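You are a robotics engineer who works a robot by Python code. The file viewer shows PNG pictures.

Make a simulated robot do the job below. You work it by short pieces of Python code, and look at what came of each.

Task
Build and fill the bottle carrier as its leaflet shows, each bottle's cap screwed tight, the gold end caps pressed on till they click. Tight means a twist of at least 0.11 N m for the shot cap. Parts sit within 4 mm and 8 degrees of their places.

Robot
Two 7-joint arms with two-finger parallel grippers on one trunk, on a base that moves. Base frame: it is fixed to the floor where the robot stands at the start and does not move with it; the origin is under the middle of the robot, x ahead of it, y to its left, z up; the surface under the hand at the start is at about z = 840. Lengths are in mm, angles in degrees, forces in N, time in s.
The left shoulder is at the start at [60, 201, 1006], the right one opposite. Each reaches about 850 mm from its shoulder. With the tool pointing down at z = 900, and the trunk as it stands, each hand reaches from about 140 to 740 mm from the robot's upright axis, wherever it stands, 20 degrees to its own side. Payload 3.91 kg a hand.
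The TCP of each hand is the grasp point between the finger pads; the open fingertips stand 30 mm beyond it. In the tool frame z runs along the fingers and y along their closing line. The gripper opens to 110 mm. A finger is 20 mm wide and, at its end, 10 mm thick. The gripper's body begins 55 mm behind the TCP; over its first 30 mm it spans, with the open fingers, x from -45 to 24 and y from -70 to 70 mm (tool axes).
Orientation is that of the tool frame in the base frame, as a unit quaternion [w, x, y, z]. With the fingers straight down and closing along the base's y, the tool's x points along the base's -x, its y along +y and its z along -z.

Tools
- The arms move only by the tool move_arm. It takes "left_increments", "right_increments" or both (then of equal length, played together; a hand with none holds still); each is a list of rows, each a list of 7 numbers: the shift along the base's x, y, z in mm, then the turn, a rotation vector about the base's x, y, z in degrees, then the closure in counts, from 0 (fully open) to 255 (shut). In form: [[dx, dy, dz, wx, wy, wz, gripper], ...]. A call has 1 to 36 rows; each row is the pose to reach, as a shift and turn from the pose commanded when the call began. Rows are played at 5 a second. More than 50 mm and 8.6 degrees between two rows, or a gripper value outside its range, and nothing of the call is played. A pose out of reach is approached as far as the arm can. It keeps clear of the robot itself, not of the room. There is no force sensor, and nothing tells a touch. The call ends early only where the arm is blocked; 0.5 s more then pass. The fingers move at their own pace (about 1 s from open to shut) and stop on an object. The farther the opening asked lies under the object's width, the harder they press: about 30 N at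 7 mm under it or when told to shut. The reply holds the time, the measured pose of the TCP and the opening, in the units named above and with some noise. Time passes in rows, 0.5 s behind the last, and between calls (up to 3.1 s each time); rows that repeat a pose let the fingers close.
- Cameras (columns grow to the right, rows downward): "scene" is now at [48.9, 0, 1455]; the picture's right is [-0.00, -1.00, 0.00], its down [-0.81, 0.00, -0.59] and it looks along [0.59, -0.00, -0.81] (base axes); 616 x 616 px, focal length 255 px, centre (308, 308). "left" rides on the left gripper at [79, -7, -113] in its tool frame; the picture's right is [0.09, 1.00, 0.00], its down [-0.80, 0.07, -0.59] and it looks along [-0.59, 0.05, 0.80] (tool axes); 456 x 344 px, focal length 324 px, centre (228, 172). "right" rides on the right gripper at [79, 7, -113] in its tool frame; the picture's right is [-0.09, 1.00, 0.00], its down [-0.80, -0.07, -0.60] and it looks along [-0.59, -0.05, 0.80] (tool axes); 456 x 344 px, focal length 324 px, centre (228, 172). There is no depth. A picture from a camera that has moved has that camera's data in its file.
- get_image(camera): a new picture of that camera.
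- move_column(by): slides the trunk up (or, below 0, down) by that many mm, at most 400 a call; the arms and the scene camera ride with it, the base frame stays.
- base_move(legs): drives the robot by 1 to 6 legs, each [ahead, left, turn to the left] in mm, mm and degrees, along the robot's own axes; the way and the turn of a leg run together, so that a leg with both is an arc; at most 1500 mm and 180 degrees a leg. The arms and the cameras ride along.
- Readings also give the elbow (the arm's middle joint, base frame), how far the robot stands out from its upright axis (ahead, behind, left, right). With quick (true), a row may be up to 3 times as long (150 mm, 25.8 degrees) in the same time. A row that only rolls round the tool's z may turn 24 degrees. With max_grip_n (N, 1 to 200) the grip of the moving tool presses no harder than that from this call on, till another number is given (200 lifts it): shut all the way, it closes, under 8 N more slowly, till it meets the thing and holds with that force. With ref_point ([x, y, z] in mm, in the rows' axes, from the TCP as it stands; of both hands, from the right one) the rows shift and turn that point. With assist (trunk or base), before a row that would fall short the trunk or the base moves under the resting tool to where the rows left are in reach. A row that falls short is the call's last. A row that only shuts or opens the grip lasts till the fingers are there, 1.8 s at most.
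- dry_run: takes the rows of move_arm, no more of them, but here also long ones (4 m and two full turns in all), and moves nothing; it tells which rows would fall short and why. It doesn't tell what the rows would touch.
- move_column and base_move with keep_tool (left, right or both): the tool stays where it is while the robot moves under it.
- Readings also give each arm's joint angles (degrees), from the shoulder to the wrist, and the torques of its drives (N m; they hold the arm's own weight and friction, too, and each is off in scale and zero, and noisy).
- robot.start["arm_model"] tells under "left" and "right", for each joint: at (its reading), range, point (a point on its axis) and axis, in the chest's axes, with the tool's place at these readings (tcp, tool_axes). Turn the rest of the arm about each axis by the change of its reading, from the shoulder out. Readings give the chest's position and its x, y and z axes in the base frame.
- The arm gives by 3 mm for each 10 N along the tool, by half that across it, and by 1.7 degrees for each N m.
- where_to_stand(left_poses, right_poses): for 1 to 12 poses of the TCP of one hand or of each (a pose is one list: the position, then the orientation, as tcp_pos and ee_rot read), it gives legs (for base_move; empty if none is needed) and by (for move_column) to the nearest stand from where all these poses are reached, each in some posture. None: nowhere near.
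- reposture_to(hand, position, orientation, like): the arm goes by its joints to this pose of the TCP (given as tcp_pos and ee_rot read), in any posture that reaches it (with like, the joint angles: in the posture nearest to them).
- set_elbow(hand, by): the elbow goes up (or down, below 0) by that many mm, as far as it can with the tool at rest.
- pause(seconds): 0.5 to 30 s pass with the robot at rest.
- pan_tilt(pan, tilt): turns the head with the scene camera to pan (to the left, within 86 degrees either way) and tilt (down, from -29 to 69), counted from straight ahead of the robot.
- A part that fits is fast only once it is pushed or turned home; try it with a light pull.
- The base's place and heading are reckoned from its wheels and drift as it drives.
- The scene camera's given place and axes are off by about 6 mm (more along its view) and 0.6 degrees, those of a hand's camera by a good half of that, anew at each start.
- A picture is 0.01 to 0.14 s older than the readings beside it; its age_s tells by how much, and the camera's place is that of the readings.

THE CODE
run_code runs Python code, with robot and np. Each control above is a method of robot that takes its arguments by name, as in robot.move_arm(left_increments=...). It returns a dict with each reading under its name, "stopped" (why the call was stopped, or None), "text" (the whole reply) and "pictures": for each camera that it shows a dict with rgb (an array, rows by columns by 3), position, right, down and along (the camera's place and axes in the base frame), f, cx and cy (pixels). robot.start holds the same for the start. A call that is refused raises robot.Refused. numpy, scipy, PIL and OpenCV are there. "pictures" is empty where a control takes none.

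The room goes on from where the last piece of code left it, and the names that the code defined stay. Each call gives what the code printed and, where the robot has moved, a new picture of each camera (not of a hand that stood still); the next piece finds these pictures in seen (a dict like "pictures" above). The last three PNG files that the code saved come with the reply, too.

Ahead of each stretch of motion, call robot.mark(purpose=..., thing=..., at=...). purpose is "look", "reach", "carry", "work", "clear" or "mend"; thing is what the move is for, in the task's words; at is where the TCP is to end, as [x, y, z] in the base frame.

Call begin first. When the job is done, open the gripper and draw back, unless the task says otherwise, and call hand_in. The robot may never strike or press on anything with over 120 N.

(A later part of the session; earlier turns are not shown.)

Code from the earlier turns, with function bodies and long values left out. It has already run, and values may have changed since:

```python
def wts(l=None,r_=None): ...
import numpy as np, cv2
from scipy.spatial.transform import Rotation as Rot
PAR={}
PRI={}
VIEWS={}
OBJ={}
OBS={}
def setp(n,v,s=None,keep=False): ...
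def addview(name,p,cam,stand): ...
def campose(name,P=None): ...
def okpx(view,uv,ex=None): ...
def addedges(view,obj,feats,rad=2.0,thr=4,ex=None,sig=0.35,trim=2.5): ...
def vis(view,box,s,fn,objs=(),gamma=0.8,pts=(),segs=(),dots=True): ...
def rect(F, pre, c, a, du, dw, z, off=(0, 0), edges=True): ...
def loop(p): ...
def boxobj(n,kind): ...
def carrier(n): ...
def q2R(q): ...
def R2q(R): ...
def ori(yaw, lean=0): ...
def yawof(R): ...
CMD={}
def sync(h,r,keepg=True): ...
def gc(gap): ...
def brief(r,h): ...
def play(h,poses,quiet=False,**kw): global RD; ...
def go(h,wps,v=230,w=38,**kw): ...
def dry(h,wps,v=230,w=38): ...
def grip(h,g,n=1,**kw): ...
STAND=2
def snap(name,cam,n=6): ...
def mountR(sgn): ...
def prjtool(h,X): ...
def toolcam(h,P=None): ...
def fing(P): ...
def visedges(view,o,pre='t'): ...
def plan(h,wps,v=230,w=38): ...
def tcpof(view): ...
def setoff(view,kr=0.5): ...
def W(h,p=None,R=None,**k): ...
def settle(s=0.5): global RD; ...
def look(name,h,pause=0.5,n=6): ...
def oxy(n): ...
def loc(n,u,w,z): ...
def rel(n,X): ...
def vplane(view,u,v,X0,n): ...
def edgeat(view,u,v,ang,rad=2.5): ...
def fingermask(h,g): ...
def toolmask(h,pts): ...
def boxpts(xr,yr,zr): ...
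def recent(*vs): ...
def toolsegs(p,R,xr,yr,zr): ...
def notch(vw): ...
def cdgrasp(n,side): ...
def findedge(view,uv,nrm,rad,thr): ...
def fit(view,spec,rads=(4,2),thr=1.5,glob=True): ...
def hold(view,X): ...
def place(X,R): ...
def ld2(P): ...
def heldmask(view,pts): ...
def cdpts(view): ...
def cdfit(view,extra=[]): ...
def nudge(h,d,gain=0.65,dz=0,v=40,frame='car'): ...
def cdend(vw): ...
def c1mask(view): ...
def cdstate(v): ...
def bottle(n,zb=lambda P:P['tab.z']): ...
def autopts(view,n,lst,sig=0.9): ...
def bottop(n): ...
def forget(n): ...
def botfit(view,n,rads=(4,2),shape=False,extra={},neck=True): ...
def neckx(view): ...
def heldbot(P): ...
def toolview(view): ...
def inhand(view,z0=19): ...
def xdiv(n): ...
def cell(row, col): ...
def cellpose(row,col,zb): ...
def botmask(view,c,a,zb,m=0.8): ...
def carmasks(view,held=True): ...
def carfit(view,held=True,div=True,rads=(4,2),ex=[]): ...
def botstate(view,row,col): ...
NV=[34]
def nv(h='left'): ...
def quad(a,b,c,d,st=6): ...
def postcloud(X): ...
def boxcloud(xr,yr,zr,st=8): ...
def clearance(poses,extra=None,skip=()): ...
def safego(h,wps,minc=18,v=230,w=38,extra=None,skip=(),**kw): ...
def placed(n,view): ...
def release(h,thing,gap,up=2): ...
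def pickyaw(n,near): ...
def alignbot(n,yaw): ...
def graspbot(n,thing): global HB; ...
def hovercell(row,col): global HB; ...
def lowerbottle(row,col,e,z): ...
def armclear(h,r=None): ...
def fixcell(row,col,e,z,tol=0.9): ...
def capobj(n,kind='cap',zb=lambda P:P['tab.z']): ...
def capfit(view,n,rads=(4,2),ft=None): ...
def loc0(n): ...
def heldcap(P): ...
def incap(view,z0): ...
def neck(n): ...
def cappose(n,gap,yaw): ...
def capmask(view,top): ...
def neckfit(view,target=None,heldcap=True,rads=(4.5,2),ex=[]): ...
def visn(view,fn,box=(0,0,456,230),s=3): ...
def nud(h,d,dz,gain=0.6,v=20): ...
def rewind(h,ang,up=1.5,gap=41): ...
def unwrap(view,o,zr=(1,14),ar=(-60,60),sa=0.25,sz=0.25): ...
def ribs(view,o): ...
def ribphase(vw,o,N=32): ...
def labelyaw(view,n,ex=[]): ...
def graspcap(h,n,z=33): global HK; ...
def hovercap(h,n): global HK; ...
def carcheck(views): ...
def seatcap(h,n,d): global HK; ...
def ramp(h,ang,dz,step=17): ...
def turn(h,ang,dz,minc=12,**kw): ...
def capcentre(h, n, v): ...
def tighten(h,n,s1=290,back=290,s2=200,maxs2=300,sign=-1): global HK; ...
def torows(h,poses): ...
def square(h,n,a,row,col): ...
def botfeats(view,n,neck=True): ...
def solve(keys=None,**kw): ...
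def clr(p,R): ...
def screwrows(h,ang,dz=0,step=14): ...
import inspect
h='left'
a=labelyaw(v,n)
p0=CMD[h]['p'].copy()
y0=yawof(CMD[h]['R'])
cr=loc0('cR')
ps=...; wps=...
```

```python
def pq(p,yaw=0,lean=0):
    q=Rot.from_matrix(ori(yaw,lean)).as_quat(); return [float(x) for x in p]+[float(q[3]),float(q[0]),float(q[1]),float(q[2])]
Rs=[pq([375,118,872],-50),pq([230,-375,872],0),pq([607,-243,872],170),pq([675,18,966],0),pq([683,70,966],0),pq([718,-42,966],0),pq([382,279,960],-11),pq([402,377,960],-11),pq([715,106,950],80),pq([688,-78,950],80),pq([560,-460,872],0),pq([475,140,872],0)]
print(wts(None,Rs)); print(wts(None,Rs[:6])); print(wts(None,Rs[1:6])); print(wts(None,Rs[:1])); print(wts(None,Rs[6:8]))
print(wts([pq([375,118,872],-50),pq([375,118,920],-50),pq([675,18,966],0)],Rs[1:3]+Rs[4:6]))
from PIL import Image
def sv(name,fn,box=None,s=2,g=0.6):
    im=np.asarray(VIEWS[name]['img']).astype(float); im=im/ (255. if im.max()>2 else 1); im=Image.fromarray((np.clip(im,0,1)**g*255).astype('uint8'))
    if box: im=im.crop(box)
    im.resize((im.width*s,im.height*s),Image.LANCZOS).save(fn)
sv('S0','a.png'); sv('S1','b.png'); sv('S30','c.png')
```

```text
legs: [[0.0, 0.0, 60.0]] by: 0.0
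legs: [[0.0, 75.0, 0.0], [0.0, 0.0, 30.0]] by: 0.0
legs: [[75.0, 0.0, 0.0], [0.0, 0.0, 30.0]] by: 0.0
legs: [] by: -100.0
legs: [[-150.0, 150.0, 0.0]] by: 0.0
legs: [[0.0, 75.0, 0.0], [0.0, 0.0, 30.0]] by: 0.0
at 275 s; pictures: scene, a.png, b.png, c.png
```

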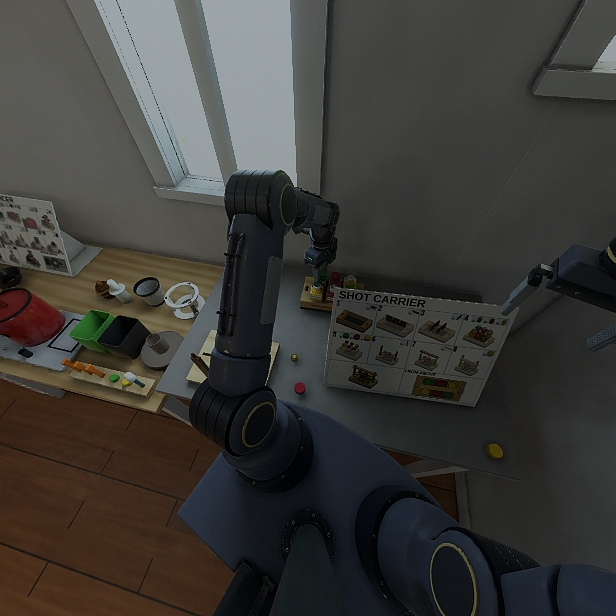

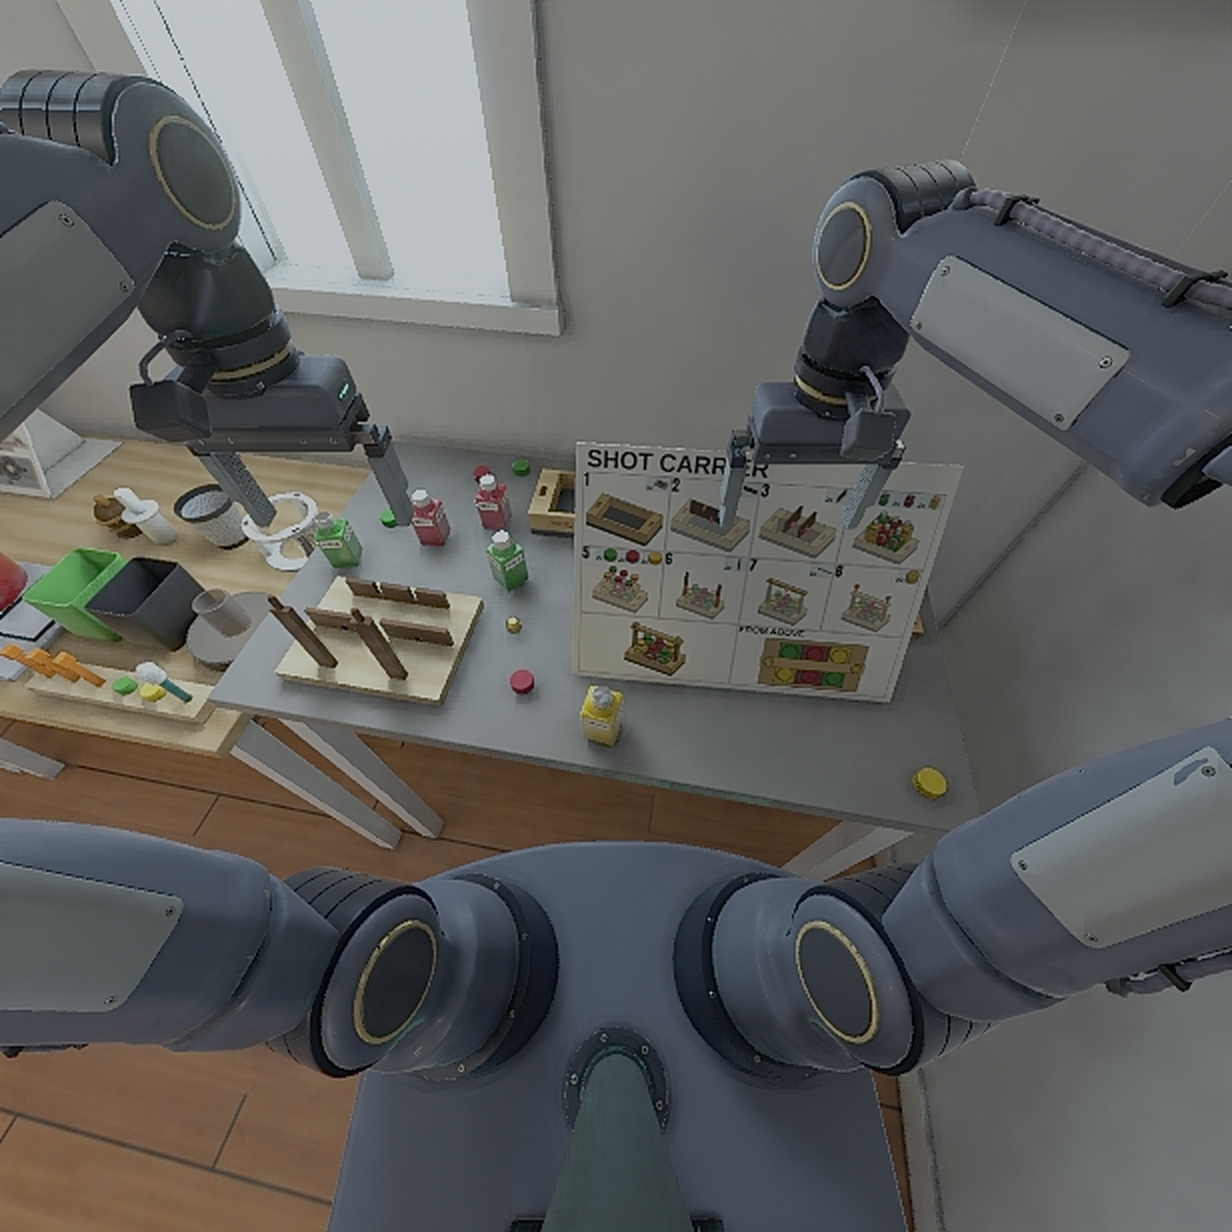

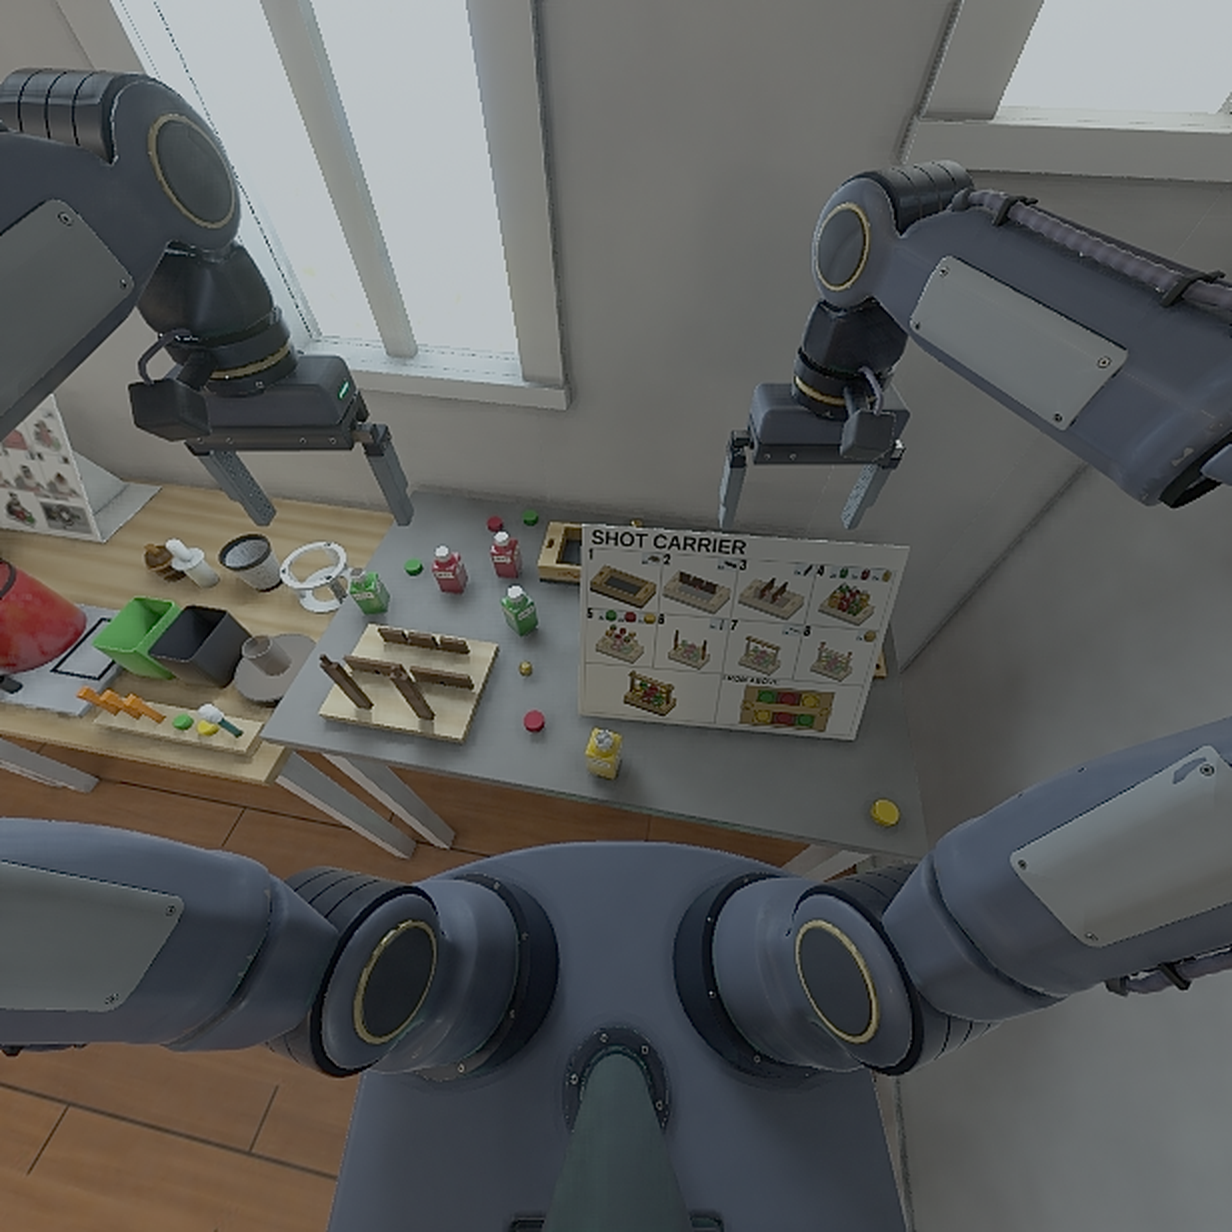

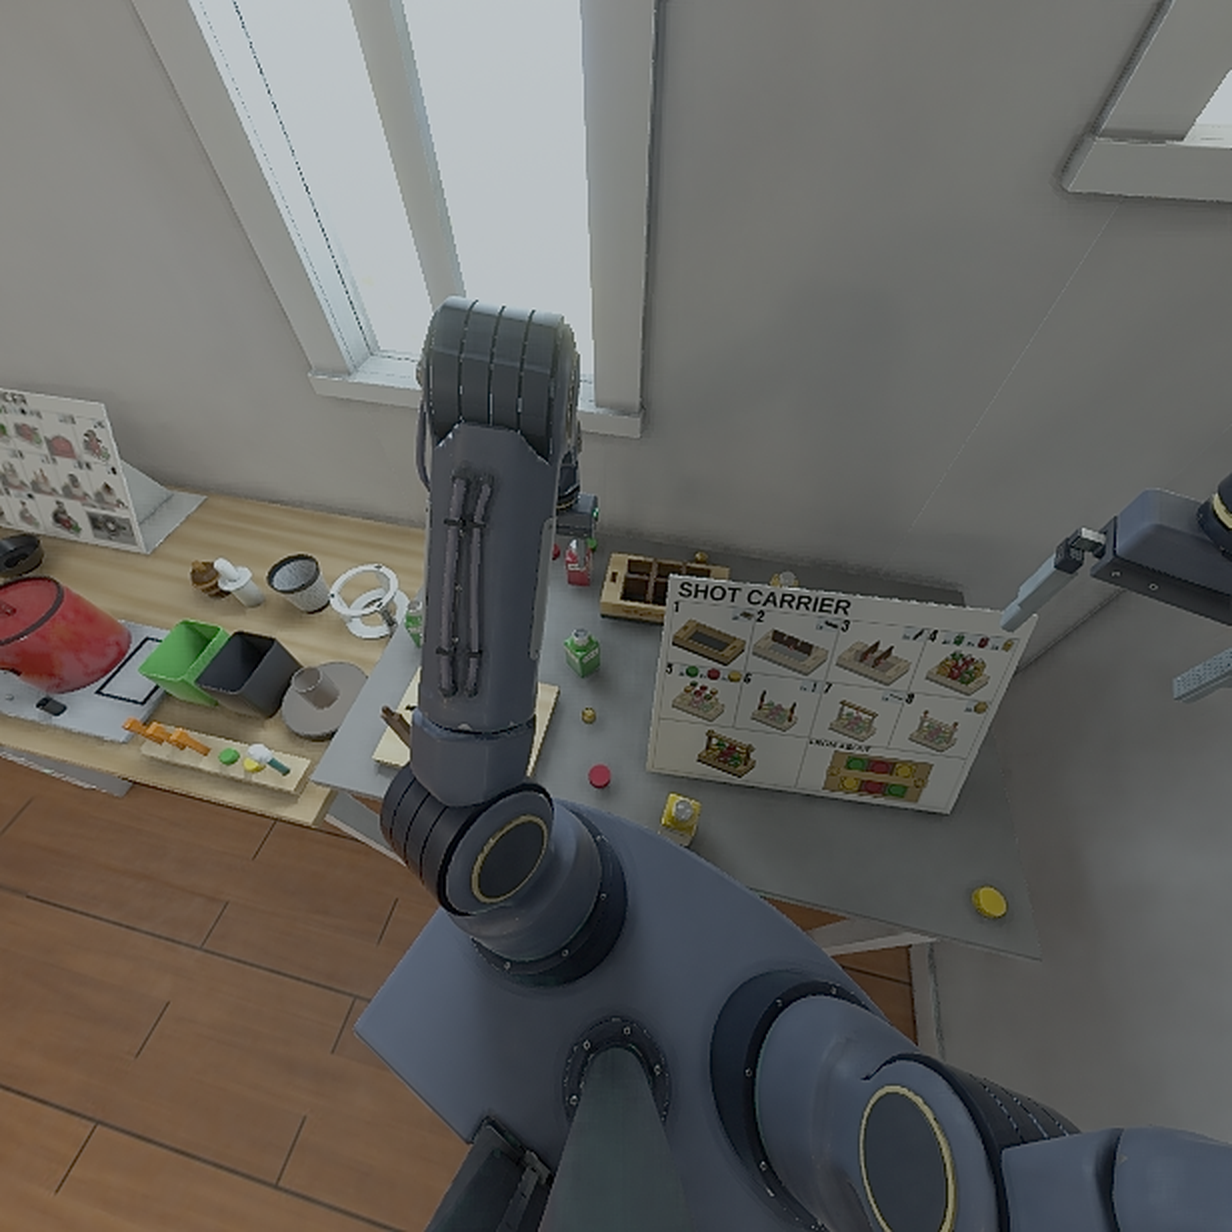

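```python
p0=release('left','green cap',41)
robot.mark(purpose="clear",thing="green cap",at=[509,289,1200])
wps=[W(h,p0+[-2,2,35],ori(y0)),W(h,[680,130,1060],ori(-110),g=gc(70)),W(h,[509,289,1200],ori(-50),g=0)]
r=safego('left',wps,w=41)
print(r['text'])
print([k for k in PAR if k.startswith(('c.','cam','v.TR','v.TL','fin'))])
print({k:round(float(PAR[k]),2) for k in PAR if k.startswith(('c.','cam','v.TR','v.TL','fin'))})
print([k for k in VIEWS if VIEWS[k]['cam']=='right'])
```

```text
clearance {'leaf': (97, 2), 'wall': (73, 0), 'sill': (35, 0), 'p1': (239, 7), 'p2': (269, 7)}
t=278.3 left p=[509.8, 287.9, 1200.6] err=[0.6, -0.1, 0.2] rerr=[-0.1, -0.2, 0.1] gap=109.7 elbow=[208.3, 374.1, 1425.1]
   q=[-6.3, -19.4, -21.8, 106.5, -26.5, 86.2, -33.4] tq=[-0.86, -0.46, 2.51, -7.45, -0.11, 0.05, 0.02] stopped=None
time_s: 278.3
left_tcp_pos: [509.8, 287.9, 1200.6]
left_ee_rot: [0.002, 0.422, 0.906, 0.0]
left_finger_gap: 109.7
left_joint angles: [-6.3, -19.4, -21.8, 106.5, -26.5, 86.2, -33.4]
left_joint torques: [-0.86, -0.46, 2.51, -7.45, -0.11, 0.05, 0.02]
left_elbow: [208.3, 374.1, 1425.1]
right_tcp_pos: [356.7, -282.4, 1256.6]
right_ee_rot: [0.0, 0.265, 0.964, 0.0]
right_finger_gap: 110.2
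right_joint angles: [-13.1, 11.9, 11.2, 83.7, -20.5, 93.0, 24.7]
right_joint torques: [-3.16, -6.84, 1.8, -6.14, 0.01, 0.06, 0.04]
right_elbow: [46.2, -246.9, 1447.1]
left joints allow a turn about the tool's z of: [170.0, -220.0]
trunk travel left (down, up): [-574.0, 16.0]
robot x, y, heading: [86.0, 76.9, -30.6]
stands out: [462.0, 287.0, 469.0, 374.0]
chest position: [88.3, 72.3, 1129.1]
chest axes: [[0.86, -0.5103, -0.0008], [0.5103, 0.86, -0.0004], [0.001, 0.0, 1.0]]
head pan, tilt: [32.1, 54.0]
['c.scene.0', 'c.scene.1', 'c.scene.2', 'c.scene.3', 'c.scene.4', 'c.scene.5', 'c.left.0', 'c.left.1', 'c.left.2', 'c.left.3', 'c.left.4', 'c.left.5', 'c.right.0', 'c.right.1', 'c.right.2', 'c.right.3', 'c.right.4', 'c.right.5', 'v.TL.0', 'v.TL.1', 'v.TL.2', 'v.TL.3', 'v.TL.4', 'v.TL.5', 'v.TR.0', 'v.TR.1', 'v.TR.2', 'v.TR.3', 'v.TR.4', 'v.TR.5', 'fin.hw', 'fin.z', 'fin.dg', 'v.TL33.0', 'v.TL33.1', 'v.TL33.2', 'v.TL33.3', 'v.TL33.4', 'v.TL33.5', 'v.TL34.0', 'v.TL34.1', 'v.TL34.2', 'v.TL34.3', 'v.TL34.4', 'v.TL34.5', 'v.TL36.0', 'v.TL36.1', 'v.TL36.2', 'v.TL36.3', 'v.TL36.4', 'v.TL36.5', 'v.TL38.0', 'v.TL38.1', 'v.TL38.2', 'v.TL38.3', 'v.TL38.4', 'v.TL38.5', 'v.TL39.0', 'v.TL39.1', 'v.TL39.2', 'v.TL39.3', 'v.TL39.4', 'v.TL39.5', 'v.TL43.0', 'v.TL43.1', 'v.TL43.2', 'v.TL43.3', 'v.TL43.4', 'v.TL43.5', 'v.TL44.0', 'v.TL44.1', 'v.TL44.2', 'v.TL44.3', 'v.TL44.4', 'v.TL44.5', 'v.TL49.0', 'v.TL49.1', 'v.TL49.2', 'v.TL49.3', 'v.TL49.4', 'v.TL49.5', 'v.TL50.0', 'v.TL50.1', 'v.TL50.2', 'v.TL50.3', 'v.TL50.4', 'v.TL50.5', 'v.TL56.0', 'v.TL56.1', 'v.TL56.2', 'v.TL56.3', 'v.TL56.4', 'v.TL56.5', 'v.TL57.0', 'v.TL57.1', 'v.TL57.2', 'v.TL57.3', 'v.TL57.4', 'v.TL57.5', 'v.TL61.0', 'v.TL61.1', 'v.TL61.2', 'v.TL61.3', 'v.TL61.4', 'v.TL61.5', 'v.TL62.0', 'v.TL62.1', 'v.TL62.2', 'v.TL62.3', 'v.TL62.4',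 'v.TL62.5', 'v.TL66.0', 'v.TL66.1', 'v.TL66.2', 'v.TL66.3', 'v.TL66.4', 'v.TL66.5', 'v.TL67.0', 'v.TL67.1', 'v.TL67.2', 'v.TL67.3', 'v.TL67.4', 'v.TL67.5', 'v.TL69.0', 'v.TL69.1', 'v.TL69.2', 'v.TL69.3', 'v.TL69.4', 'v.TL69.5', 'v.TL70.0', 'v.TL70.1', 'v.TL70.2', 'v.TL70.3', 'v.TL70.4', 'v.TL70.5', 'v.TL71.0', 'v.TL71.1', 'v.TL71.2', 'v.TL71.3', 'v.TL71.4', 'v.TL71.5', 'v.TL74.0', 'v.TL74.1', 'v.TL74.2', 'v.TL74.3', 'v.TL74.4', 'v.TL74.5', 'v.TL84.0', 'v.TL84.1', 'v.TL84.2', 'v.TL84.3', 'v.TL84.4', 'v.TL84.5', 'v.TL85.0', 'v.TL85.1', 'v.TL85.2', 'v.TL85.3', 'v.TL85.4', 'v.TL85.5', 'v.TL88.0', 'v.TL88.1', 'v.TL88.2', 'v.TL88.3', 'v.TL88.4', 'v.TL88.5', 'v.TL90.0', 'v.TL90.1', 'v.TL90.2', 'v.TL90.3', 'v.TL90.4', 'v.TL90.5', 'v.TL98.0', 'v.TL98.1', 'v.TL98.2', 'v.TL98.3', 'v.TL98.4', 'v.TL98.5']
{'c.scene.0': -0.24, 'c.scene.1': 0.17, 'c.scene.2': -0.01, 'c.scene.3': -0.78, 'c.scene.4': 5.86, 'c.scene.5': -0.67, 'c.left.0': 0.07, 'c.left.1': 0.3, 'c.left.2': 0.1, 'c.left.3': -3.69, 'c.left.4': -0.86, 'c.left.5': -1.95, 'c.right.0': 0.4, 'c.right.1': 0.16, 'c.right.2': -0.36, 'c.right.3': 0.36, 'c.right.4': -0.9, 'c.right.5': 0.95, 'v.TL.0': -0.02, 'v.TL.1': -0.01, 'v.TL.2': 0.0, 'v.TL.3': -0.28, 'v.TL.4': 0.55, 'v.TL.5': 0.29, 'v.TR.0': -0.0, 'v.TR.1': 0.0, 'v.TR.2': -0.01, 'v.TR.3': -0.01, 'v.TR.4': 0.1, 'v.TR.5': 0.04, 'fin.hw': 9.52, 'fin.z': 30.15, 'fin.dg': 0.79, 'v.TL33.0': -0.02, 'v.TL33.1': -0.01, 'v.TL33.2': 0.0, 'v.TL33.3': -0.28, 'v.TL33.4': 0.55, 'v.TL33.5': 0.29, 'v.TL34.0': -0.02, 'v.TL34.1': -0.01, 'v.TL34.2': 0.0, 'v.TL34.3': -0.28, 'v.TL34.4': 0.55, 'v.TL34.5': 0.29, 'v.TL36.0': -0.02, 'v.TL36.1': -0.01, 'v.TL36.2': 0.0, 'v.TL36.3': -0.28, 'v.TL36.4': 0.55, 'v.TL36.5': 0.29, 'v.TL38.0': -0.02, 'v.TL38.1': -0.01, 'v.TL38.2': 0.0, 'v.TL38.3': -0.28, 'v.TL38.4':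 0.55, 'v.TL38.5': 0.29, 'v.TL39.0': -0.02, 'v.TL39.1': -0.01, 'v.TL39.2': 0.0, 'v.TL39.3': -0.28, 'v.TL39.4': 0.55, 'v.TL39.5': 0.29, 'v.TL43.0': -0.02, 'v.TL43.1': -0.01, 'v.TL43.2': 0.0, 'v.TL43.3': -0.28, 'v.TL43.4': 0.55, 'v.TL43.5': 0.29, 'v.TL44.0': -0.02, 'v.TL44.1': -0.01, 'v.TL44.2': 0.0, 'v.TL44.3': -0.28, 'v.TL44.4': 0.55, 'v.TL44.5': 0.29, 'v.TL49.0': -0.02, 'v.TL49.1': -0.01, 'v.TL49.2': 0.0, 'v.TL49.3': -0.28, 'v.TL49.4': 0.55, 'v.TL49.5': 0.29, 'v.TL50.0': -0.02, 'v.TL50.1': -0.01, 'v.TL50.2': 0.0, 'v.TL50.3': -0.28, 'v.TL50.4': 0.55, 'v.TL50.5': 0.29, 'v.TL56.0': -0.02, 'v.TL56.1': -0.01, 'v.TL56.2': 0.0, 'v.TL56.3': -0.28, 'v.TL56.4': 0.55, 'v.TL56.5': 0.29, 'v.TL57.0': -0.02, 'v.TL57.1': -0.01, 'v.TL57.2': 0.0, 'v.TL57.3': -0.28, 'v.TL57.4': 0.55, 'v.TL57.5': 0.29, 'v.TL61.0': -0.02, 'v.TL61.1': -0.01, 'v.TL61.2': 0.0, 'v.TL61.3': -0.28, 'v.TL61.4': 0.55, 'v.TL61.5': 0.29, 'v.TL62.0': -0.02, 'v.TL62.1': -0.01, 'v.TL62.2': 0.0, 'v.TL62.3': -0.28, 'v.TL62.4': 0.55, 'v.TL62.5': 0.29, 'v.TL66.0': -0.02, 'v.TL66.1': -0.01, 'v.TL66.2': 0.0, 'v.TL66.3': -0.28, 'v.TL66.4': 0.55, 'v.TL66.5': 0.29, 'v.TL67.0': -0.02, 'v.TL67.1': -0.01, 'v.TL67.2': 0.0, 'v.TL67.3': -0.28, 'v.TL67.4': 0.55, 'v.TL67.5': 0.29, 'v.TL69.0': -0.02, 'v.TL69.1': -0.01, 'v.TL69.2': 0.0, 'v.TL69.3': -0.28, 'v.TL69.4': 0.55, 'v.TL69.5': 0.29, 'v.TL70.0': -0.02, 'v.TL70.1': -0.01, 'v.TL70.2': 0.0, 'v.TL70.3': -0.28, 'v.TL70.4': 0.55, 'v.TL70.5': 0.29, 'v.TL71.0': -0.02, 'v.TL71.1': -0.01, 'v.TL71.2': 0.0, 'v.TL71.3': -0.28, 'v.TL71.4': 0.55, 'v.TL71.5': 0.29, 'v.TL74.0': -0.02, 'v.TL74.1': -0.01, 'v.TL74.2': 0.0, 'v.TL74.3': -0.28, 'v.TL74.4': 0.55, 'v.TL74.5': 0.29, 'v.TL84.0': -0.02, 'v.TL84.1': -0.01, 'v.TL84.2': 0.0, 'v.TL84.3': -0.28, 'v.TL84.4': 0.55, 'v.TL84.5': 0.29, 'v.TL85.0': -0.02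, 'v.TL85.1': -0.01, 'v.TL85.2': 0.0, 'v.TL85.3': -0.28, 'v.TL85.4': 0.55, 'v.TL85.5': 0.29, 'v.TL88.0': -0.02, 'v.TL88.1': -0.01, 'v.TL88.2': 0.0, 'v.TL88.3': -0.28, 'v.TL88.4': 0.55, 'v.TL88.5': 0.29, 'v.TL90.0': -0.02, 'v.TL90.1': -0.01, 'v.TL90.2': 0.0, 'v.TL90.3': -0.28, 'v.TL90.4': 0.55, 'v.TL90.5': 0.29, 'v.TL98.0': -0.02, 'v.TL98.1': -0.01, 'v.TL98.2': 0.0, 'v.TL98.3': -0.28, 'v.TL98.4': 0.55, 'v.TL98.5': 0.29}
['R0', 'R1', 'R2', 'R3', 'TR']
at 278 s; pictures: scene, left
```

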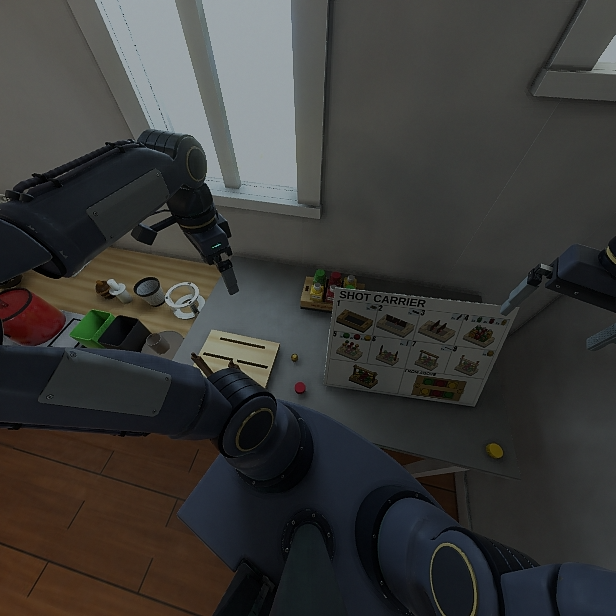

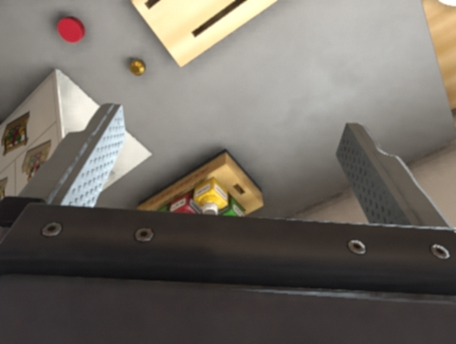

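```python
print(NV if 'NV' in globals() else None, STAND)
snap('S101','scene'); snap('L101','left'); snap('R101','right')
print({k:(v if k not in('img','spl') else '..') for k,v in VIEWS['S101'].items()})
import dis
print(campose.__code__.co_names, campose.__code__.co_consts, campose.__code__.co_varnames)
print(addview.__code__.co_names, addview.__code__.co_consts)
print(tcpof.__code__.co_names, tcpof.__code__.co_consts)
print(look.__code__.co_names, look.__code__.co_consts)
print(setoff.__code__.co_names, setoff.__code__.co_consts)
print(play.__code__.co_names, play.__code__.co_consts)
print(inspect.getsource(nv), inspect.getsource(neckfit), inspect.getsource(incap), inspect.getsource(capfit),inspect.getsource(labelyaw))
```

```text
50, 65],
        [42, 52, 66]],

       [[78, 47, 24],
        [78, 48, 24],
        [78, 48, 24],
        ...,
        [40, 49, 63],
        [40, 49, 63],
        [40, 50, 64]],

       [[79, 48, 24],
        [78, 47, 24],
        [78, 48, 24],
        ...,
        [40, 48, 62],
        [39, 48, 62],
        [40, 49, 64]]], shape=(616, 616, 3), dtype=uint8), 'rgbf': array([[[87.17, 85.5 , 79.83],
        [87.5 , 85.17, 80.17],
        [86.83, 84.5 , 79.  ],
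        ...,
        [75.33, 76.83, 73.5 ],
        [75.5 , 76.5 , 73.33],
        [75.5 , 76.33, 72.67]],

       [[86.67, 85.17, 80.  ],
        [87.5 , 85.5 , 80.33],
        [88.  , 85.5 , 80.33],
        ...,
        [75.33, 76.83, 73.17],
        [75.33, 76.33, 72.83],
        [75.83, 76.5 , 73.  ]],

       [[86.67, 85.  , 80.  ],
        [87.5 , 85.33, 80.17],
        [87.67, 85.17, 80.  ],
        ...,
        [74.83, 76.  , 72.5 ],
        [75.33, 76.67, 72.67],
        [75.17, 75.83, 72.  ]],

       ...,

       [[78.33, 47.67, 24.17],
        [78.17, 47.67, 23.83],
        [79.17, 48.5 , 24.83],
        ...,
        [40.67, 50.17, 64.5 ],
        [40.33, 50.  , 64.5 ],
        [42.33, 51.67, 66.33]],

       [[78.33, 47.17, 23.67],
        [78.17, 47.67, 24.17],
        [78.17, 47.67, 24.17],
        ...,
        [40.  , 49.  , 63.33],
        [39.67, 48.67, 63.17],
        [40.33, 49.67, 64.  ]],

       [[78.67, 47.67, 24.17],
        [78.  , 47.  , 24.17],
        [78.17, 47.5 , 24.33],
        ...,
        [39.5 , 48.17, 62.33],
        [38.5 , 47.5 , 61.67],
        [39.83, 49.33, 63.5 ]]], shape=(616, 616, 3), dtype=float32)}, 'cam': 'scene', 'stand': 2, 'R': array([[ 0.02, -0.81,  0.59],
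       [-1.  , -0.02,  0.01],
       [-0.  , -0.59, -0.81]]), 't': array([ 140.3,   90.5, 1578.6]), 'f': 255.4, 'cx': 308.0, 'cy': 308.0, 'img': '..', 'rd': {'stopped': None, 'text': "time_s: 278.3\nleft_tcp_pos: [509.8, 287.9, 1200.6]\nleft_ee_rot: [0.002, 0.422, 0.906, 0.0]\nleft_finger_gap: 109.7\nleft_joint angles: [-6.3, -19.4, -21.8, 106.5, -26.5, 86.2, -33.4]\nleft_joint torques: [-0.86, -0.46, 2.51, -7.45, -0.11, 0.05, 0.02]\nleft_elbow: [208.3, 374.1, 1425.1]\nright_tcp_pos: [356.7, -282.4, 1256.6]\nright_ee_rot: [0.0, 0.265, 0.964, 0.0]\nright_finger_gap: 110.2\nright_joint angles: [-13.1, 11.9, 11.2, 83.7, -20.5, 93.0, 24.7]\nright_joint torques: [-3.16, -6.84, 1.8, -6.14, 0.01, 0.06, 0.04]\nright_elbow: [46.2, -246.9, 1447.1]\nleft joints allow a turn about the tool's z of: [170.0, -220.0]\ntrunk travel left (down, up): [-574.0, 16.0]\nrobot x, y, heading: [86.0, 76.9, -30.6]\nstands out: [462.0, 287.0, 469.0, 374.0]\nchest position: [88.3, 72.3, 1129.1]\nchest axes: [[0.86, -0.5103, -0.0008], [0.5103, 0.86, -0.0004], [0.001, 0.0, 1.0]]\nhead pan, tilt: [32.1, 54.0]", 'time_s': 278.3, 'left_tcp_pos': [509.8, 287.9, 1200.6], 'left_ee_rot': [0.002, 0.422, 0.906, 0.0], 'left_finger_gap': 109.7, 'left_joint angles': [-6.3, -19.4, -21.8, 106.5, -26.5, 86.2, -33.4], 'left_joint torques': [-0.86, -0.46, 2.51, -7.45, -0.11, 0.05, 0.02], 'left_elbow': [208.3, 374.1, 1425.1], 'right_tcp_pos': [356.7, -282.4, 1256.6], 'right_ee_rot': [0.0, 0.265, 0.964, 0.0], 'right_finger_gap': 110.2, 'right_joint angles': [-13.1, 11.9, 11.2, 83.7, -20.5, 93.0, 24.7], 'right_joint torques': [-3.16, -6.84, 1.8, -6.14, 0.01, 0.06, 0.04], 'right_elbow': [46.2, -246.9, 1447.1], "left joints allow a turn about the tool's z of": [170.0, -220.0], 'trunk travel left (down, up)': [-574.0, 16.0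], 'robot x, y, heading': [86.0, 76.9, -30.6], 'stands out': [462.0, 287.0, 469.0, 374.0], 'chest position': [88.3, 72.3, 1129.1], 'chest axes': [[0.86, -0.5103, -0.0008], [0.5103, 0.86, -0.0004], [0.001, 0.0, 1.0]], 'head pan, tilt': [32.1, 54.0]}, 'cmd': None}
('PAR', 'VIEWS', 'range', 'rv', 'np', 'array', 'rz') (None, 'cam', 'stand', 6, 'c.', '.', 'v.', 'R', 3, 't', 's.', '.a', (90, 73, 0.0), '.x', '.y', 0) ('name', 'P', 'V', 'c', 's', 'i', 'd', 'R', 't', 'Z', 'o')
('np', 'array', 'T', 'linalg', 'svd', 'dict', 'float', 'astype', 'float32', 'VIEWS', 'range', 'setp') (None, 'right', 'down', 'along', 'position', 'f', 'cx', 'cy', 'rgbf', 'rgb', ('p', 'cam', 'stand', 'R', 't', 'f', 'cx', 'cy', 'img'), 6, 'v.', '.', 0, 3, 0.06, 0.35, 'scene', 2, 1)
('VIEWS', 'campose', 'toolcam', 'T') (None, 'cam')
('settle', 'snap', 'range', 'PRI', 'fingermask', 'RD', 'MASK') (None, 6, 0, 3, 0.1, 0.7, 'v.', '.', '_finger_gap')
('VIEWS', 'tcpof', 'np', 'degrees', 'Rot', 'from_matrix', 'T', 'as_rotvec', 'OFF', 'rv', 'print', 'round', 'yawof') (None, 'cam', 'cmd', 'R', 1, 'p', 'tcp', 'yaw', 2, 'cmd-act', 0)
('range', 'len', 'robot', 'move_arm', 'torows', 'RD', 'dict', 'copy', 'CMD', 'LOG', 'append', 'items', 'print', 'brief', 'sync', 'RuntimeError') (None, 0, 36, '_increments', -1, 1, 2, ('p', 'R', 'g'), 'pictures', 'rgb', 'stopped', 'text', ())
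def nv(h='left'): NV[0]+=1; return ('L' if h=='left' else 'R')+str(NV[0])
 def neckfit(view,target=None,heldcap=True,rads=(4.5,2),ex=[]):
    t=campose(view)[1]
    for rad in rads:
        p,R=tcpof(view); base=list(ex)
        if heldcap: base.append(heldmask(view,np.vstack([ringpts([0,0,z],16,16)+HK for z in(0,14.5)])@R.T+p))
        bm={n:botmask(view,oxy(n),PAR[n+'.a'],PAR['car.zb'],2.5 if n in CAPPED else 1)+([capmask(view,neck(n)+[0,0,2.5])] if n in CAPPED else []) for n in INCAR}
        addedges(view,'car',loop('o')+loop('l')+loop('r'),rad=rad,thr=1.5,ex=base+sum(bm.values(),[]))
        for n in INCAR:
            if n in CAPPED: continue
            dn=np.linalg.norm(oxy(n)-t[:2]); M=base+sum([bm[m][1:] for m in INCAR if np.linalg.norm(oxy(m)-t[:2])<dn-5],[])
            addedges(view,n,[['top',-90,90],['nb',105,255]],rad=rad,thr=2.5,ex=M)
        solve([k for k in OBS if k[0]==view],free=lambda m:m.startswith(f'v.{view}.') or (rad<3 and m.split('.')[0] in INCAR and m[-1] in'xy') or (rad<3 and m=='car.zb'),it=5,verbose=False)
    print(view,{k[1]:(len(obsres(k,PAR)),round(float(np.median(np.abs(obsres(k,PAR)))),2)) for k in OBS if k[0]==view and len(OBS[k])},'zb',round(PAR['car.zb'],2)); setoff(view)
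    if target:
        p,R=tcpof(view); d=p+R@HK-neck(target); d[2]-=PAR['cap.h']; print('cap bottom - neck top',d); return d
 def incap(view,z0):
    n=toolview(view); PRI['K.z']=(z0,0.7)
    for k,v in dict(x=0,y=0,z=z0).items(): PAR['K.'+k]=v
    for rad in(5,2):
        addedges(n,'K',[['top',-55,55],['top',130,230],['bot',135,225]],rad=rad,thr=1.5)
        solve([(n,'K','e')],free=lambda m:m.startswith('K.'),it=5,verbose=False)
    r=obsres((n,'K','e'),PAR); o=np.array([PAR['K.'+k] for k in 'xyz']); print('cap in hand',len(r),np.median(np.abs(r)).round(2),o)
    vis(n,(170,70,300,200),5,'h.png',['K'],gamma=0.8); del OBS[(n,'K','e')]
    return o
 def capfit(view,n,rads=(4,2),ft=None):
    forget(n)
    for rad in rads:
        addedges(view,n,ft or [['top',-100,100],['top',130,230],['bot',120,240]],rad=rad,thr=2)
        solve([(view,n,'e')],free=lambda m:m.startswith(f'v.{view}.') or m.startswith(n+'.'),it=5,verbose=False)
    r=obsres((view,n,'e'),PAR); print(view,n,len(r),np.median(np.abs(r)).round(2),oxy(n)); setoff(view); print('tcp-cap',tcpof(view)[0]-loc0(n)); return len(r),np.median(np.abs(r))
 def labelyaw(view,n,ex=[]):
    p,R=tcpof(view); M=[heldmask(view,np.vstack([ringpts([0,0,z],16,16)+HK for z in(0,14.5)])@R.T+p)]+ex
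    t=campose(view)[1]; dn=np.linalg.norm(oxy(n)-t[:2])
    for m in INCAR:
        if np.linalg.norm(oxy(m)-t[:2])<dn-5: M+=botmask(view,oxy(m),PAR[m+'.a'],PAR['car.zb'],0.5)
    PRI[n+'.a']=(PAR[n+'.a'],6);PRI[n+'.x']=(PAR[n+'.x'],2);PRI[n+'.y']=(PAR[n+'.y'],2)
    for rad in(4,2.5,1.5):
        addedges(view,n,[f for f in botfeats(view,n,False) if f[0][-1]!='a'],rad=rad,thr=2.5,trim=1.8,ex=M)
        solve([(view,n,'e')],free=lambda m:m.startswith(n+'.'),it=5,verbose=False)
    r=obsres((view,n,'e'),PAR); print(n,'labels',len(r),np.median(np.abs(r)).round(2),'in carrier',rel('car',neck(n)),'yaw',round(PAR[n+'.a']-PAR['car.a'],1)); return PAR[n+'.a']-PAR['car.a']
at 278 s; pictures: none, as the robot has not moved
```

```python
robot.mark(purpose="reach",thing="red cap",at=[532,127,1257])
r=robot.base_move(legs=[[0,0,60]]); print(r['text'])
r=robot.pan_tilt(pan=-32,tilt=54); RD=r
STAND=3
setp('s.3.x',0,6); setp('s.3.y',0,6); setp('s.3.a',0,1.5)
sync('right',r); sync('left',r); print(CMD)
snap('S102','scene'); snap('R102','right'); snap('L102','left'); NV[0]=102
vis('R102',(0,0,456,344),3,'a.png',['car','rack','cR','p1','p2'])
vis('S102',(150,200,560,500),3,'b.png',['car','rack','cR','p1','p2','cY1','cY2'])
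```

```text
time_s: 281.1
left_tcp_pos: [108.3, 545.9, 1201.3]
left_ee_rot: [0.001, -0.092, 0.996, 0.0]
left_finger_gap: 109.7
left_joint angles: [-6.3, -19.3, -21.8, 106.5, -26.4, 86.3, -33.5]
left_joint torques: [-1.22, 0.21, 2.37, -7.63, -0.05, 0.1, 0.0]
left_elbow: [-118.0, 323.8, 1425.1]
right_tcp_pos: [529.5, 132.0, 1255.9]
right_ee_rot: [-0.001, -0.259, 0.966, -0.002]
right_finger_gap: 110.2
right_joint angles: [-13.2, 11.9, 11.2, 83.7, -20.5, 93.1, 24.8]
right_joint torques: [-3.1, -7.01, 1.73, -6.25, 0.06, 0.03, 0.01]
right_elbow: [352.1, -122.7, 1446.2]
trunk travel left (down, up): [-574.0, 16.0]
robot x, y, heading: [88.4, 76.6, 30.0]
stands out: [462.0, 287.0, 469.0, 374.0]
chest position: [89.7, 75.3, 1129.7]
chest axes: [[0.8671, 0.4982, -0.0008], [-0.4982, 0.8671, -0.0006], [0.0004, 0.0009, 1.0]]
head pan, tilt: [32.1, 54.0]
{'left': {'p': array([ 108.9,  545.5, 1199.9]), 'R': array([[-0.98, -0.18, -0.  ],
       [-0.18,  0.98,  0.  ],
       [-0.  ,  0.  , -1.  ]]), 'g': 0.0}, 'right': {'p': array([ 528.7,  131.7, 1256.4]), 'R': array([[-0.87, -0.5 , -0.  ],
       [-0.5 ,  0.87, -0.  ],
       [ 0.  , -0.  , -1.  ]]), 'g': 0}}
at 283 s; pictures: scene, right, left, a.png, b.png
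```

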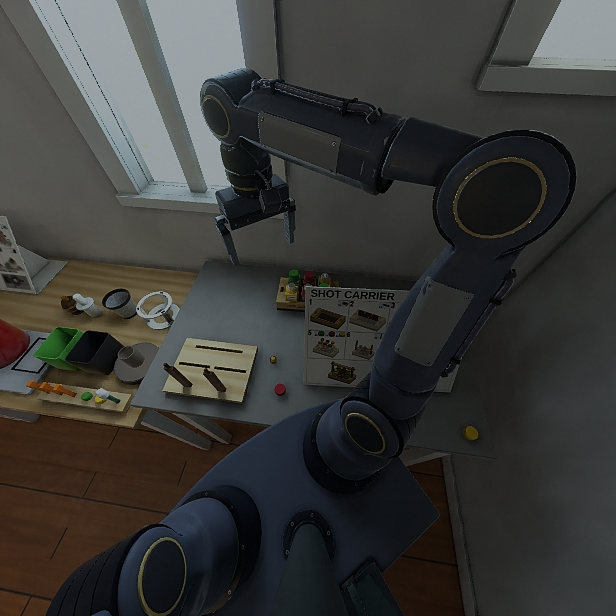

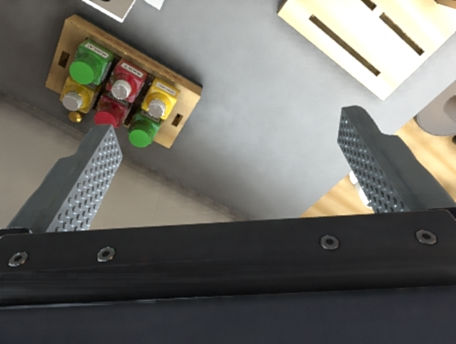

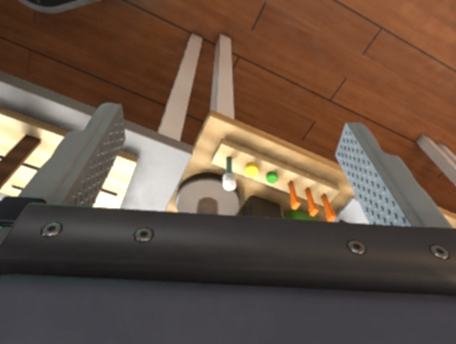

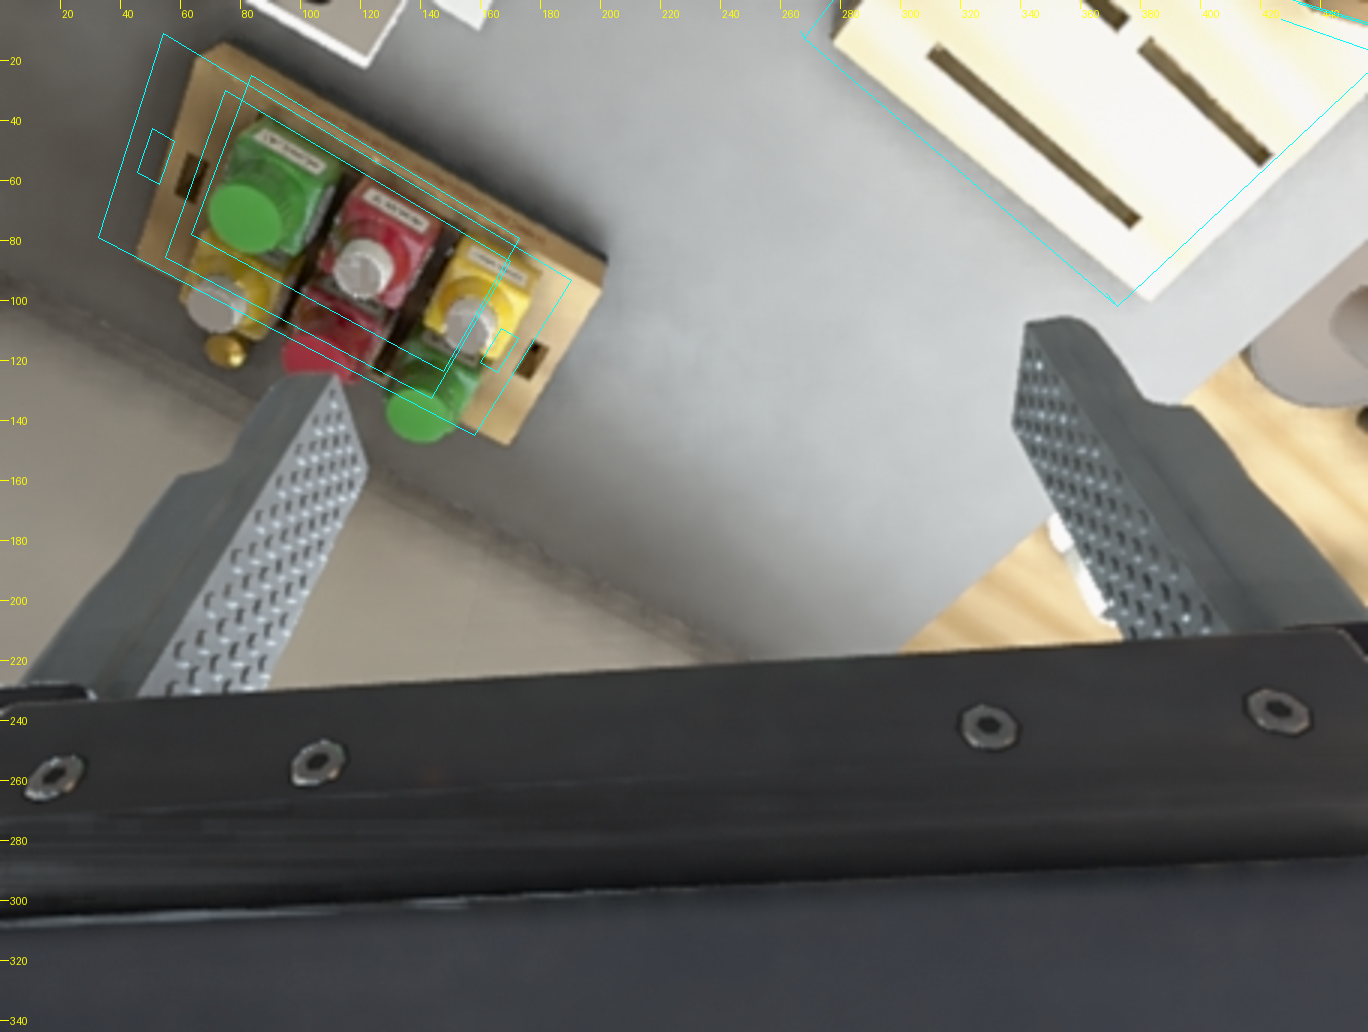

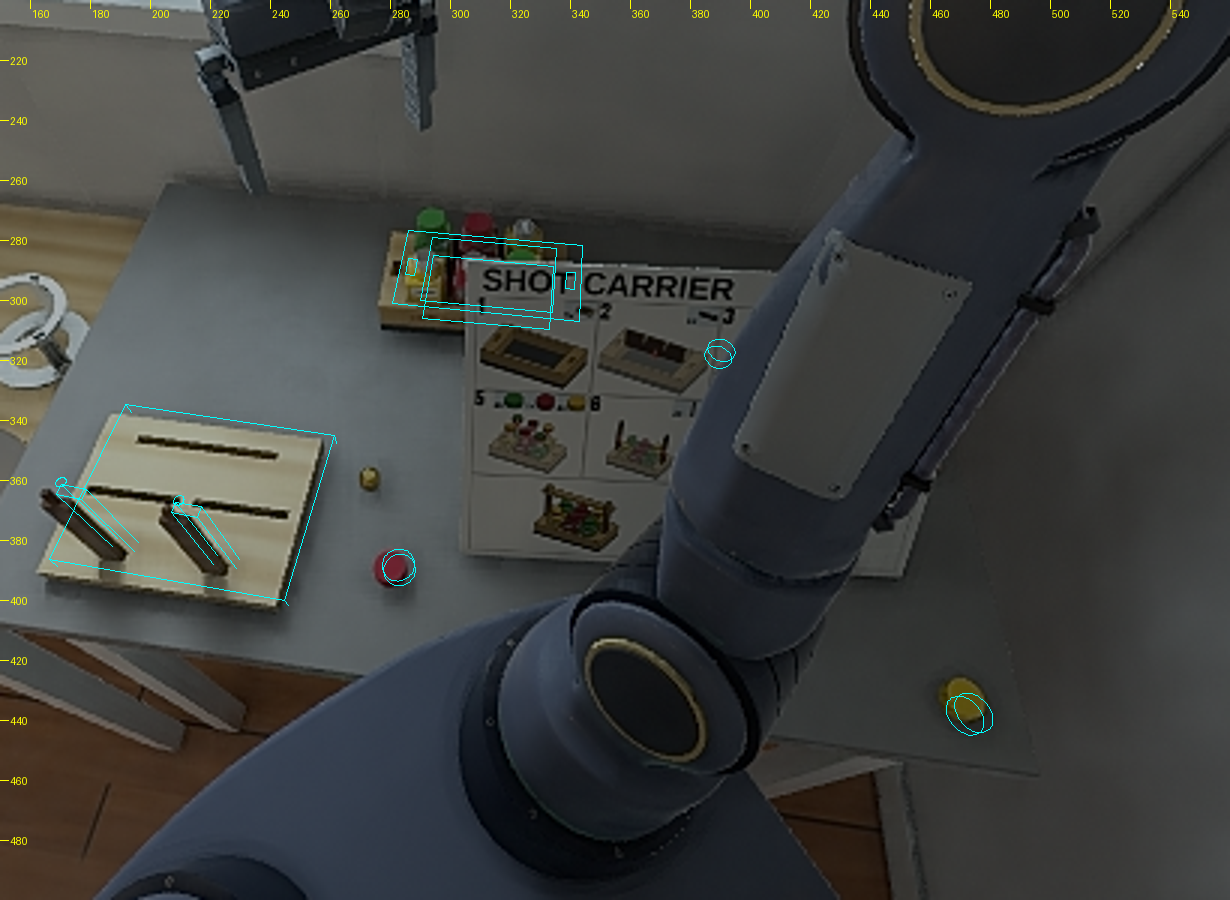

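```python
print(OBJ['rack'](PAR).keys(), OBJ['rack'](PAR)['_e'], OBJ['car'](PAR).keys(), OBJ['p1'](PAR)['_e'])
print([k for k in OBS if k[0] in('TR','R0','R1','R2','R3')], [PRI[f'c.right.{i}'] for i in range(6)])
PAR['s.3.a']=-1.7
vis('R102',(0,0,456,230),3,'a.png',['car','rack','cR','p1','p2'])
vis('S102',(150,240,520,460),4,'b.png',['car','rack','cR','p1','p2','cY1','cY2'])
vis('L102',(0,60,230,230),5,'c.png',['rack','p1','p2'])
```

```text
dict_keys(['tFL', 'tFR', 'tBR', 'tBL', '_e', 'bFL', 'bFR', 'bBR', 'bBL']) [('tFL', 'tFR'), ('tFR', 'tBR'), ('tBR', 'tBL'), ('tBL', 'tFL'), ('tFL', 'bFL'), ('tFR', 'bFR'), ('tBR', 'bBR'), ('tBL', 'bBL')] dict_keys(['oFL', 'oFR', 'oBR', 'oBL', '_e', 'iFL', 'iFR', 'iBR', 'iBL', 'fFL', 'fFR', 'fBR', 'fBL', 'bFL', 'bFR', 'bBR', 'bBL', 'lFL', 'lFR', 'lBR', 'lBL', 'rFL', 'rFR', 'rBR', 'rBL']) [('tFL', 'tFR'), ('tFR', 'tBR'), ('tBR', 'tBL'), ('tBL', 'tFL'), ('tFL', 'bFL'), ('tFR', 'bFR'), ('tBR', 'bBR'), ('tBL', 'bBL'), 'pin']
[('R2', 'car', 'p'), ('TR', 'fin', 'p'), ('R2', 'car', 'e')] [(0.0, 0.3), (0.0, 0.3), (0.0, 0.3), (0.0, 3.0), (0.0, 3.0), (0.0, 3.0)]
at 283 s; pictures: a.png, b.png, c.png
```

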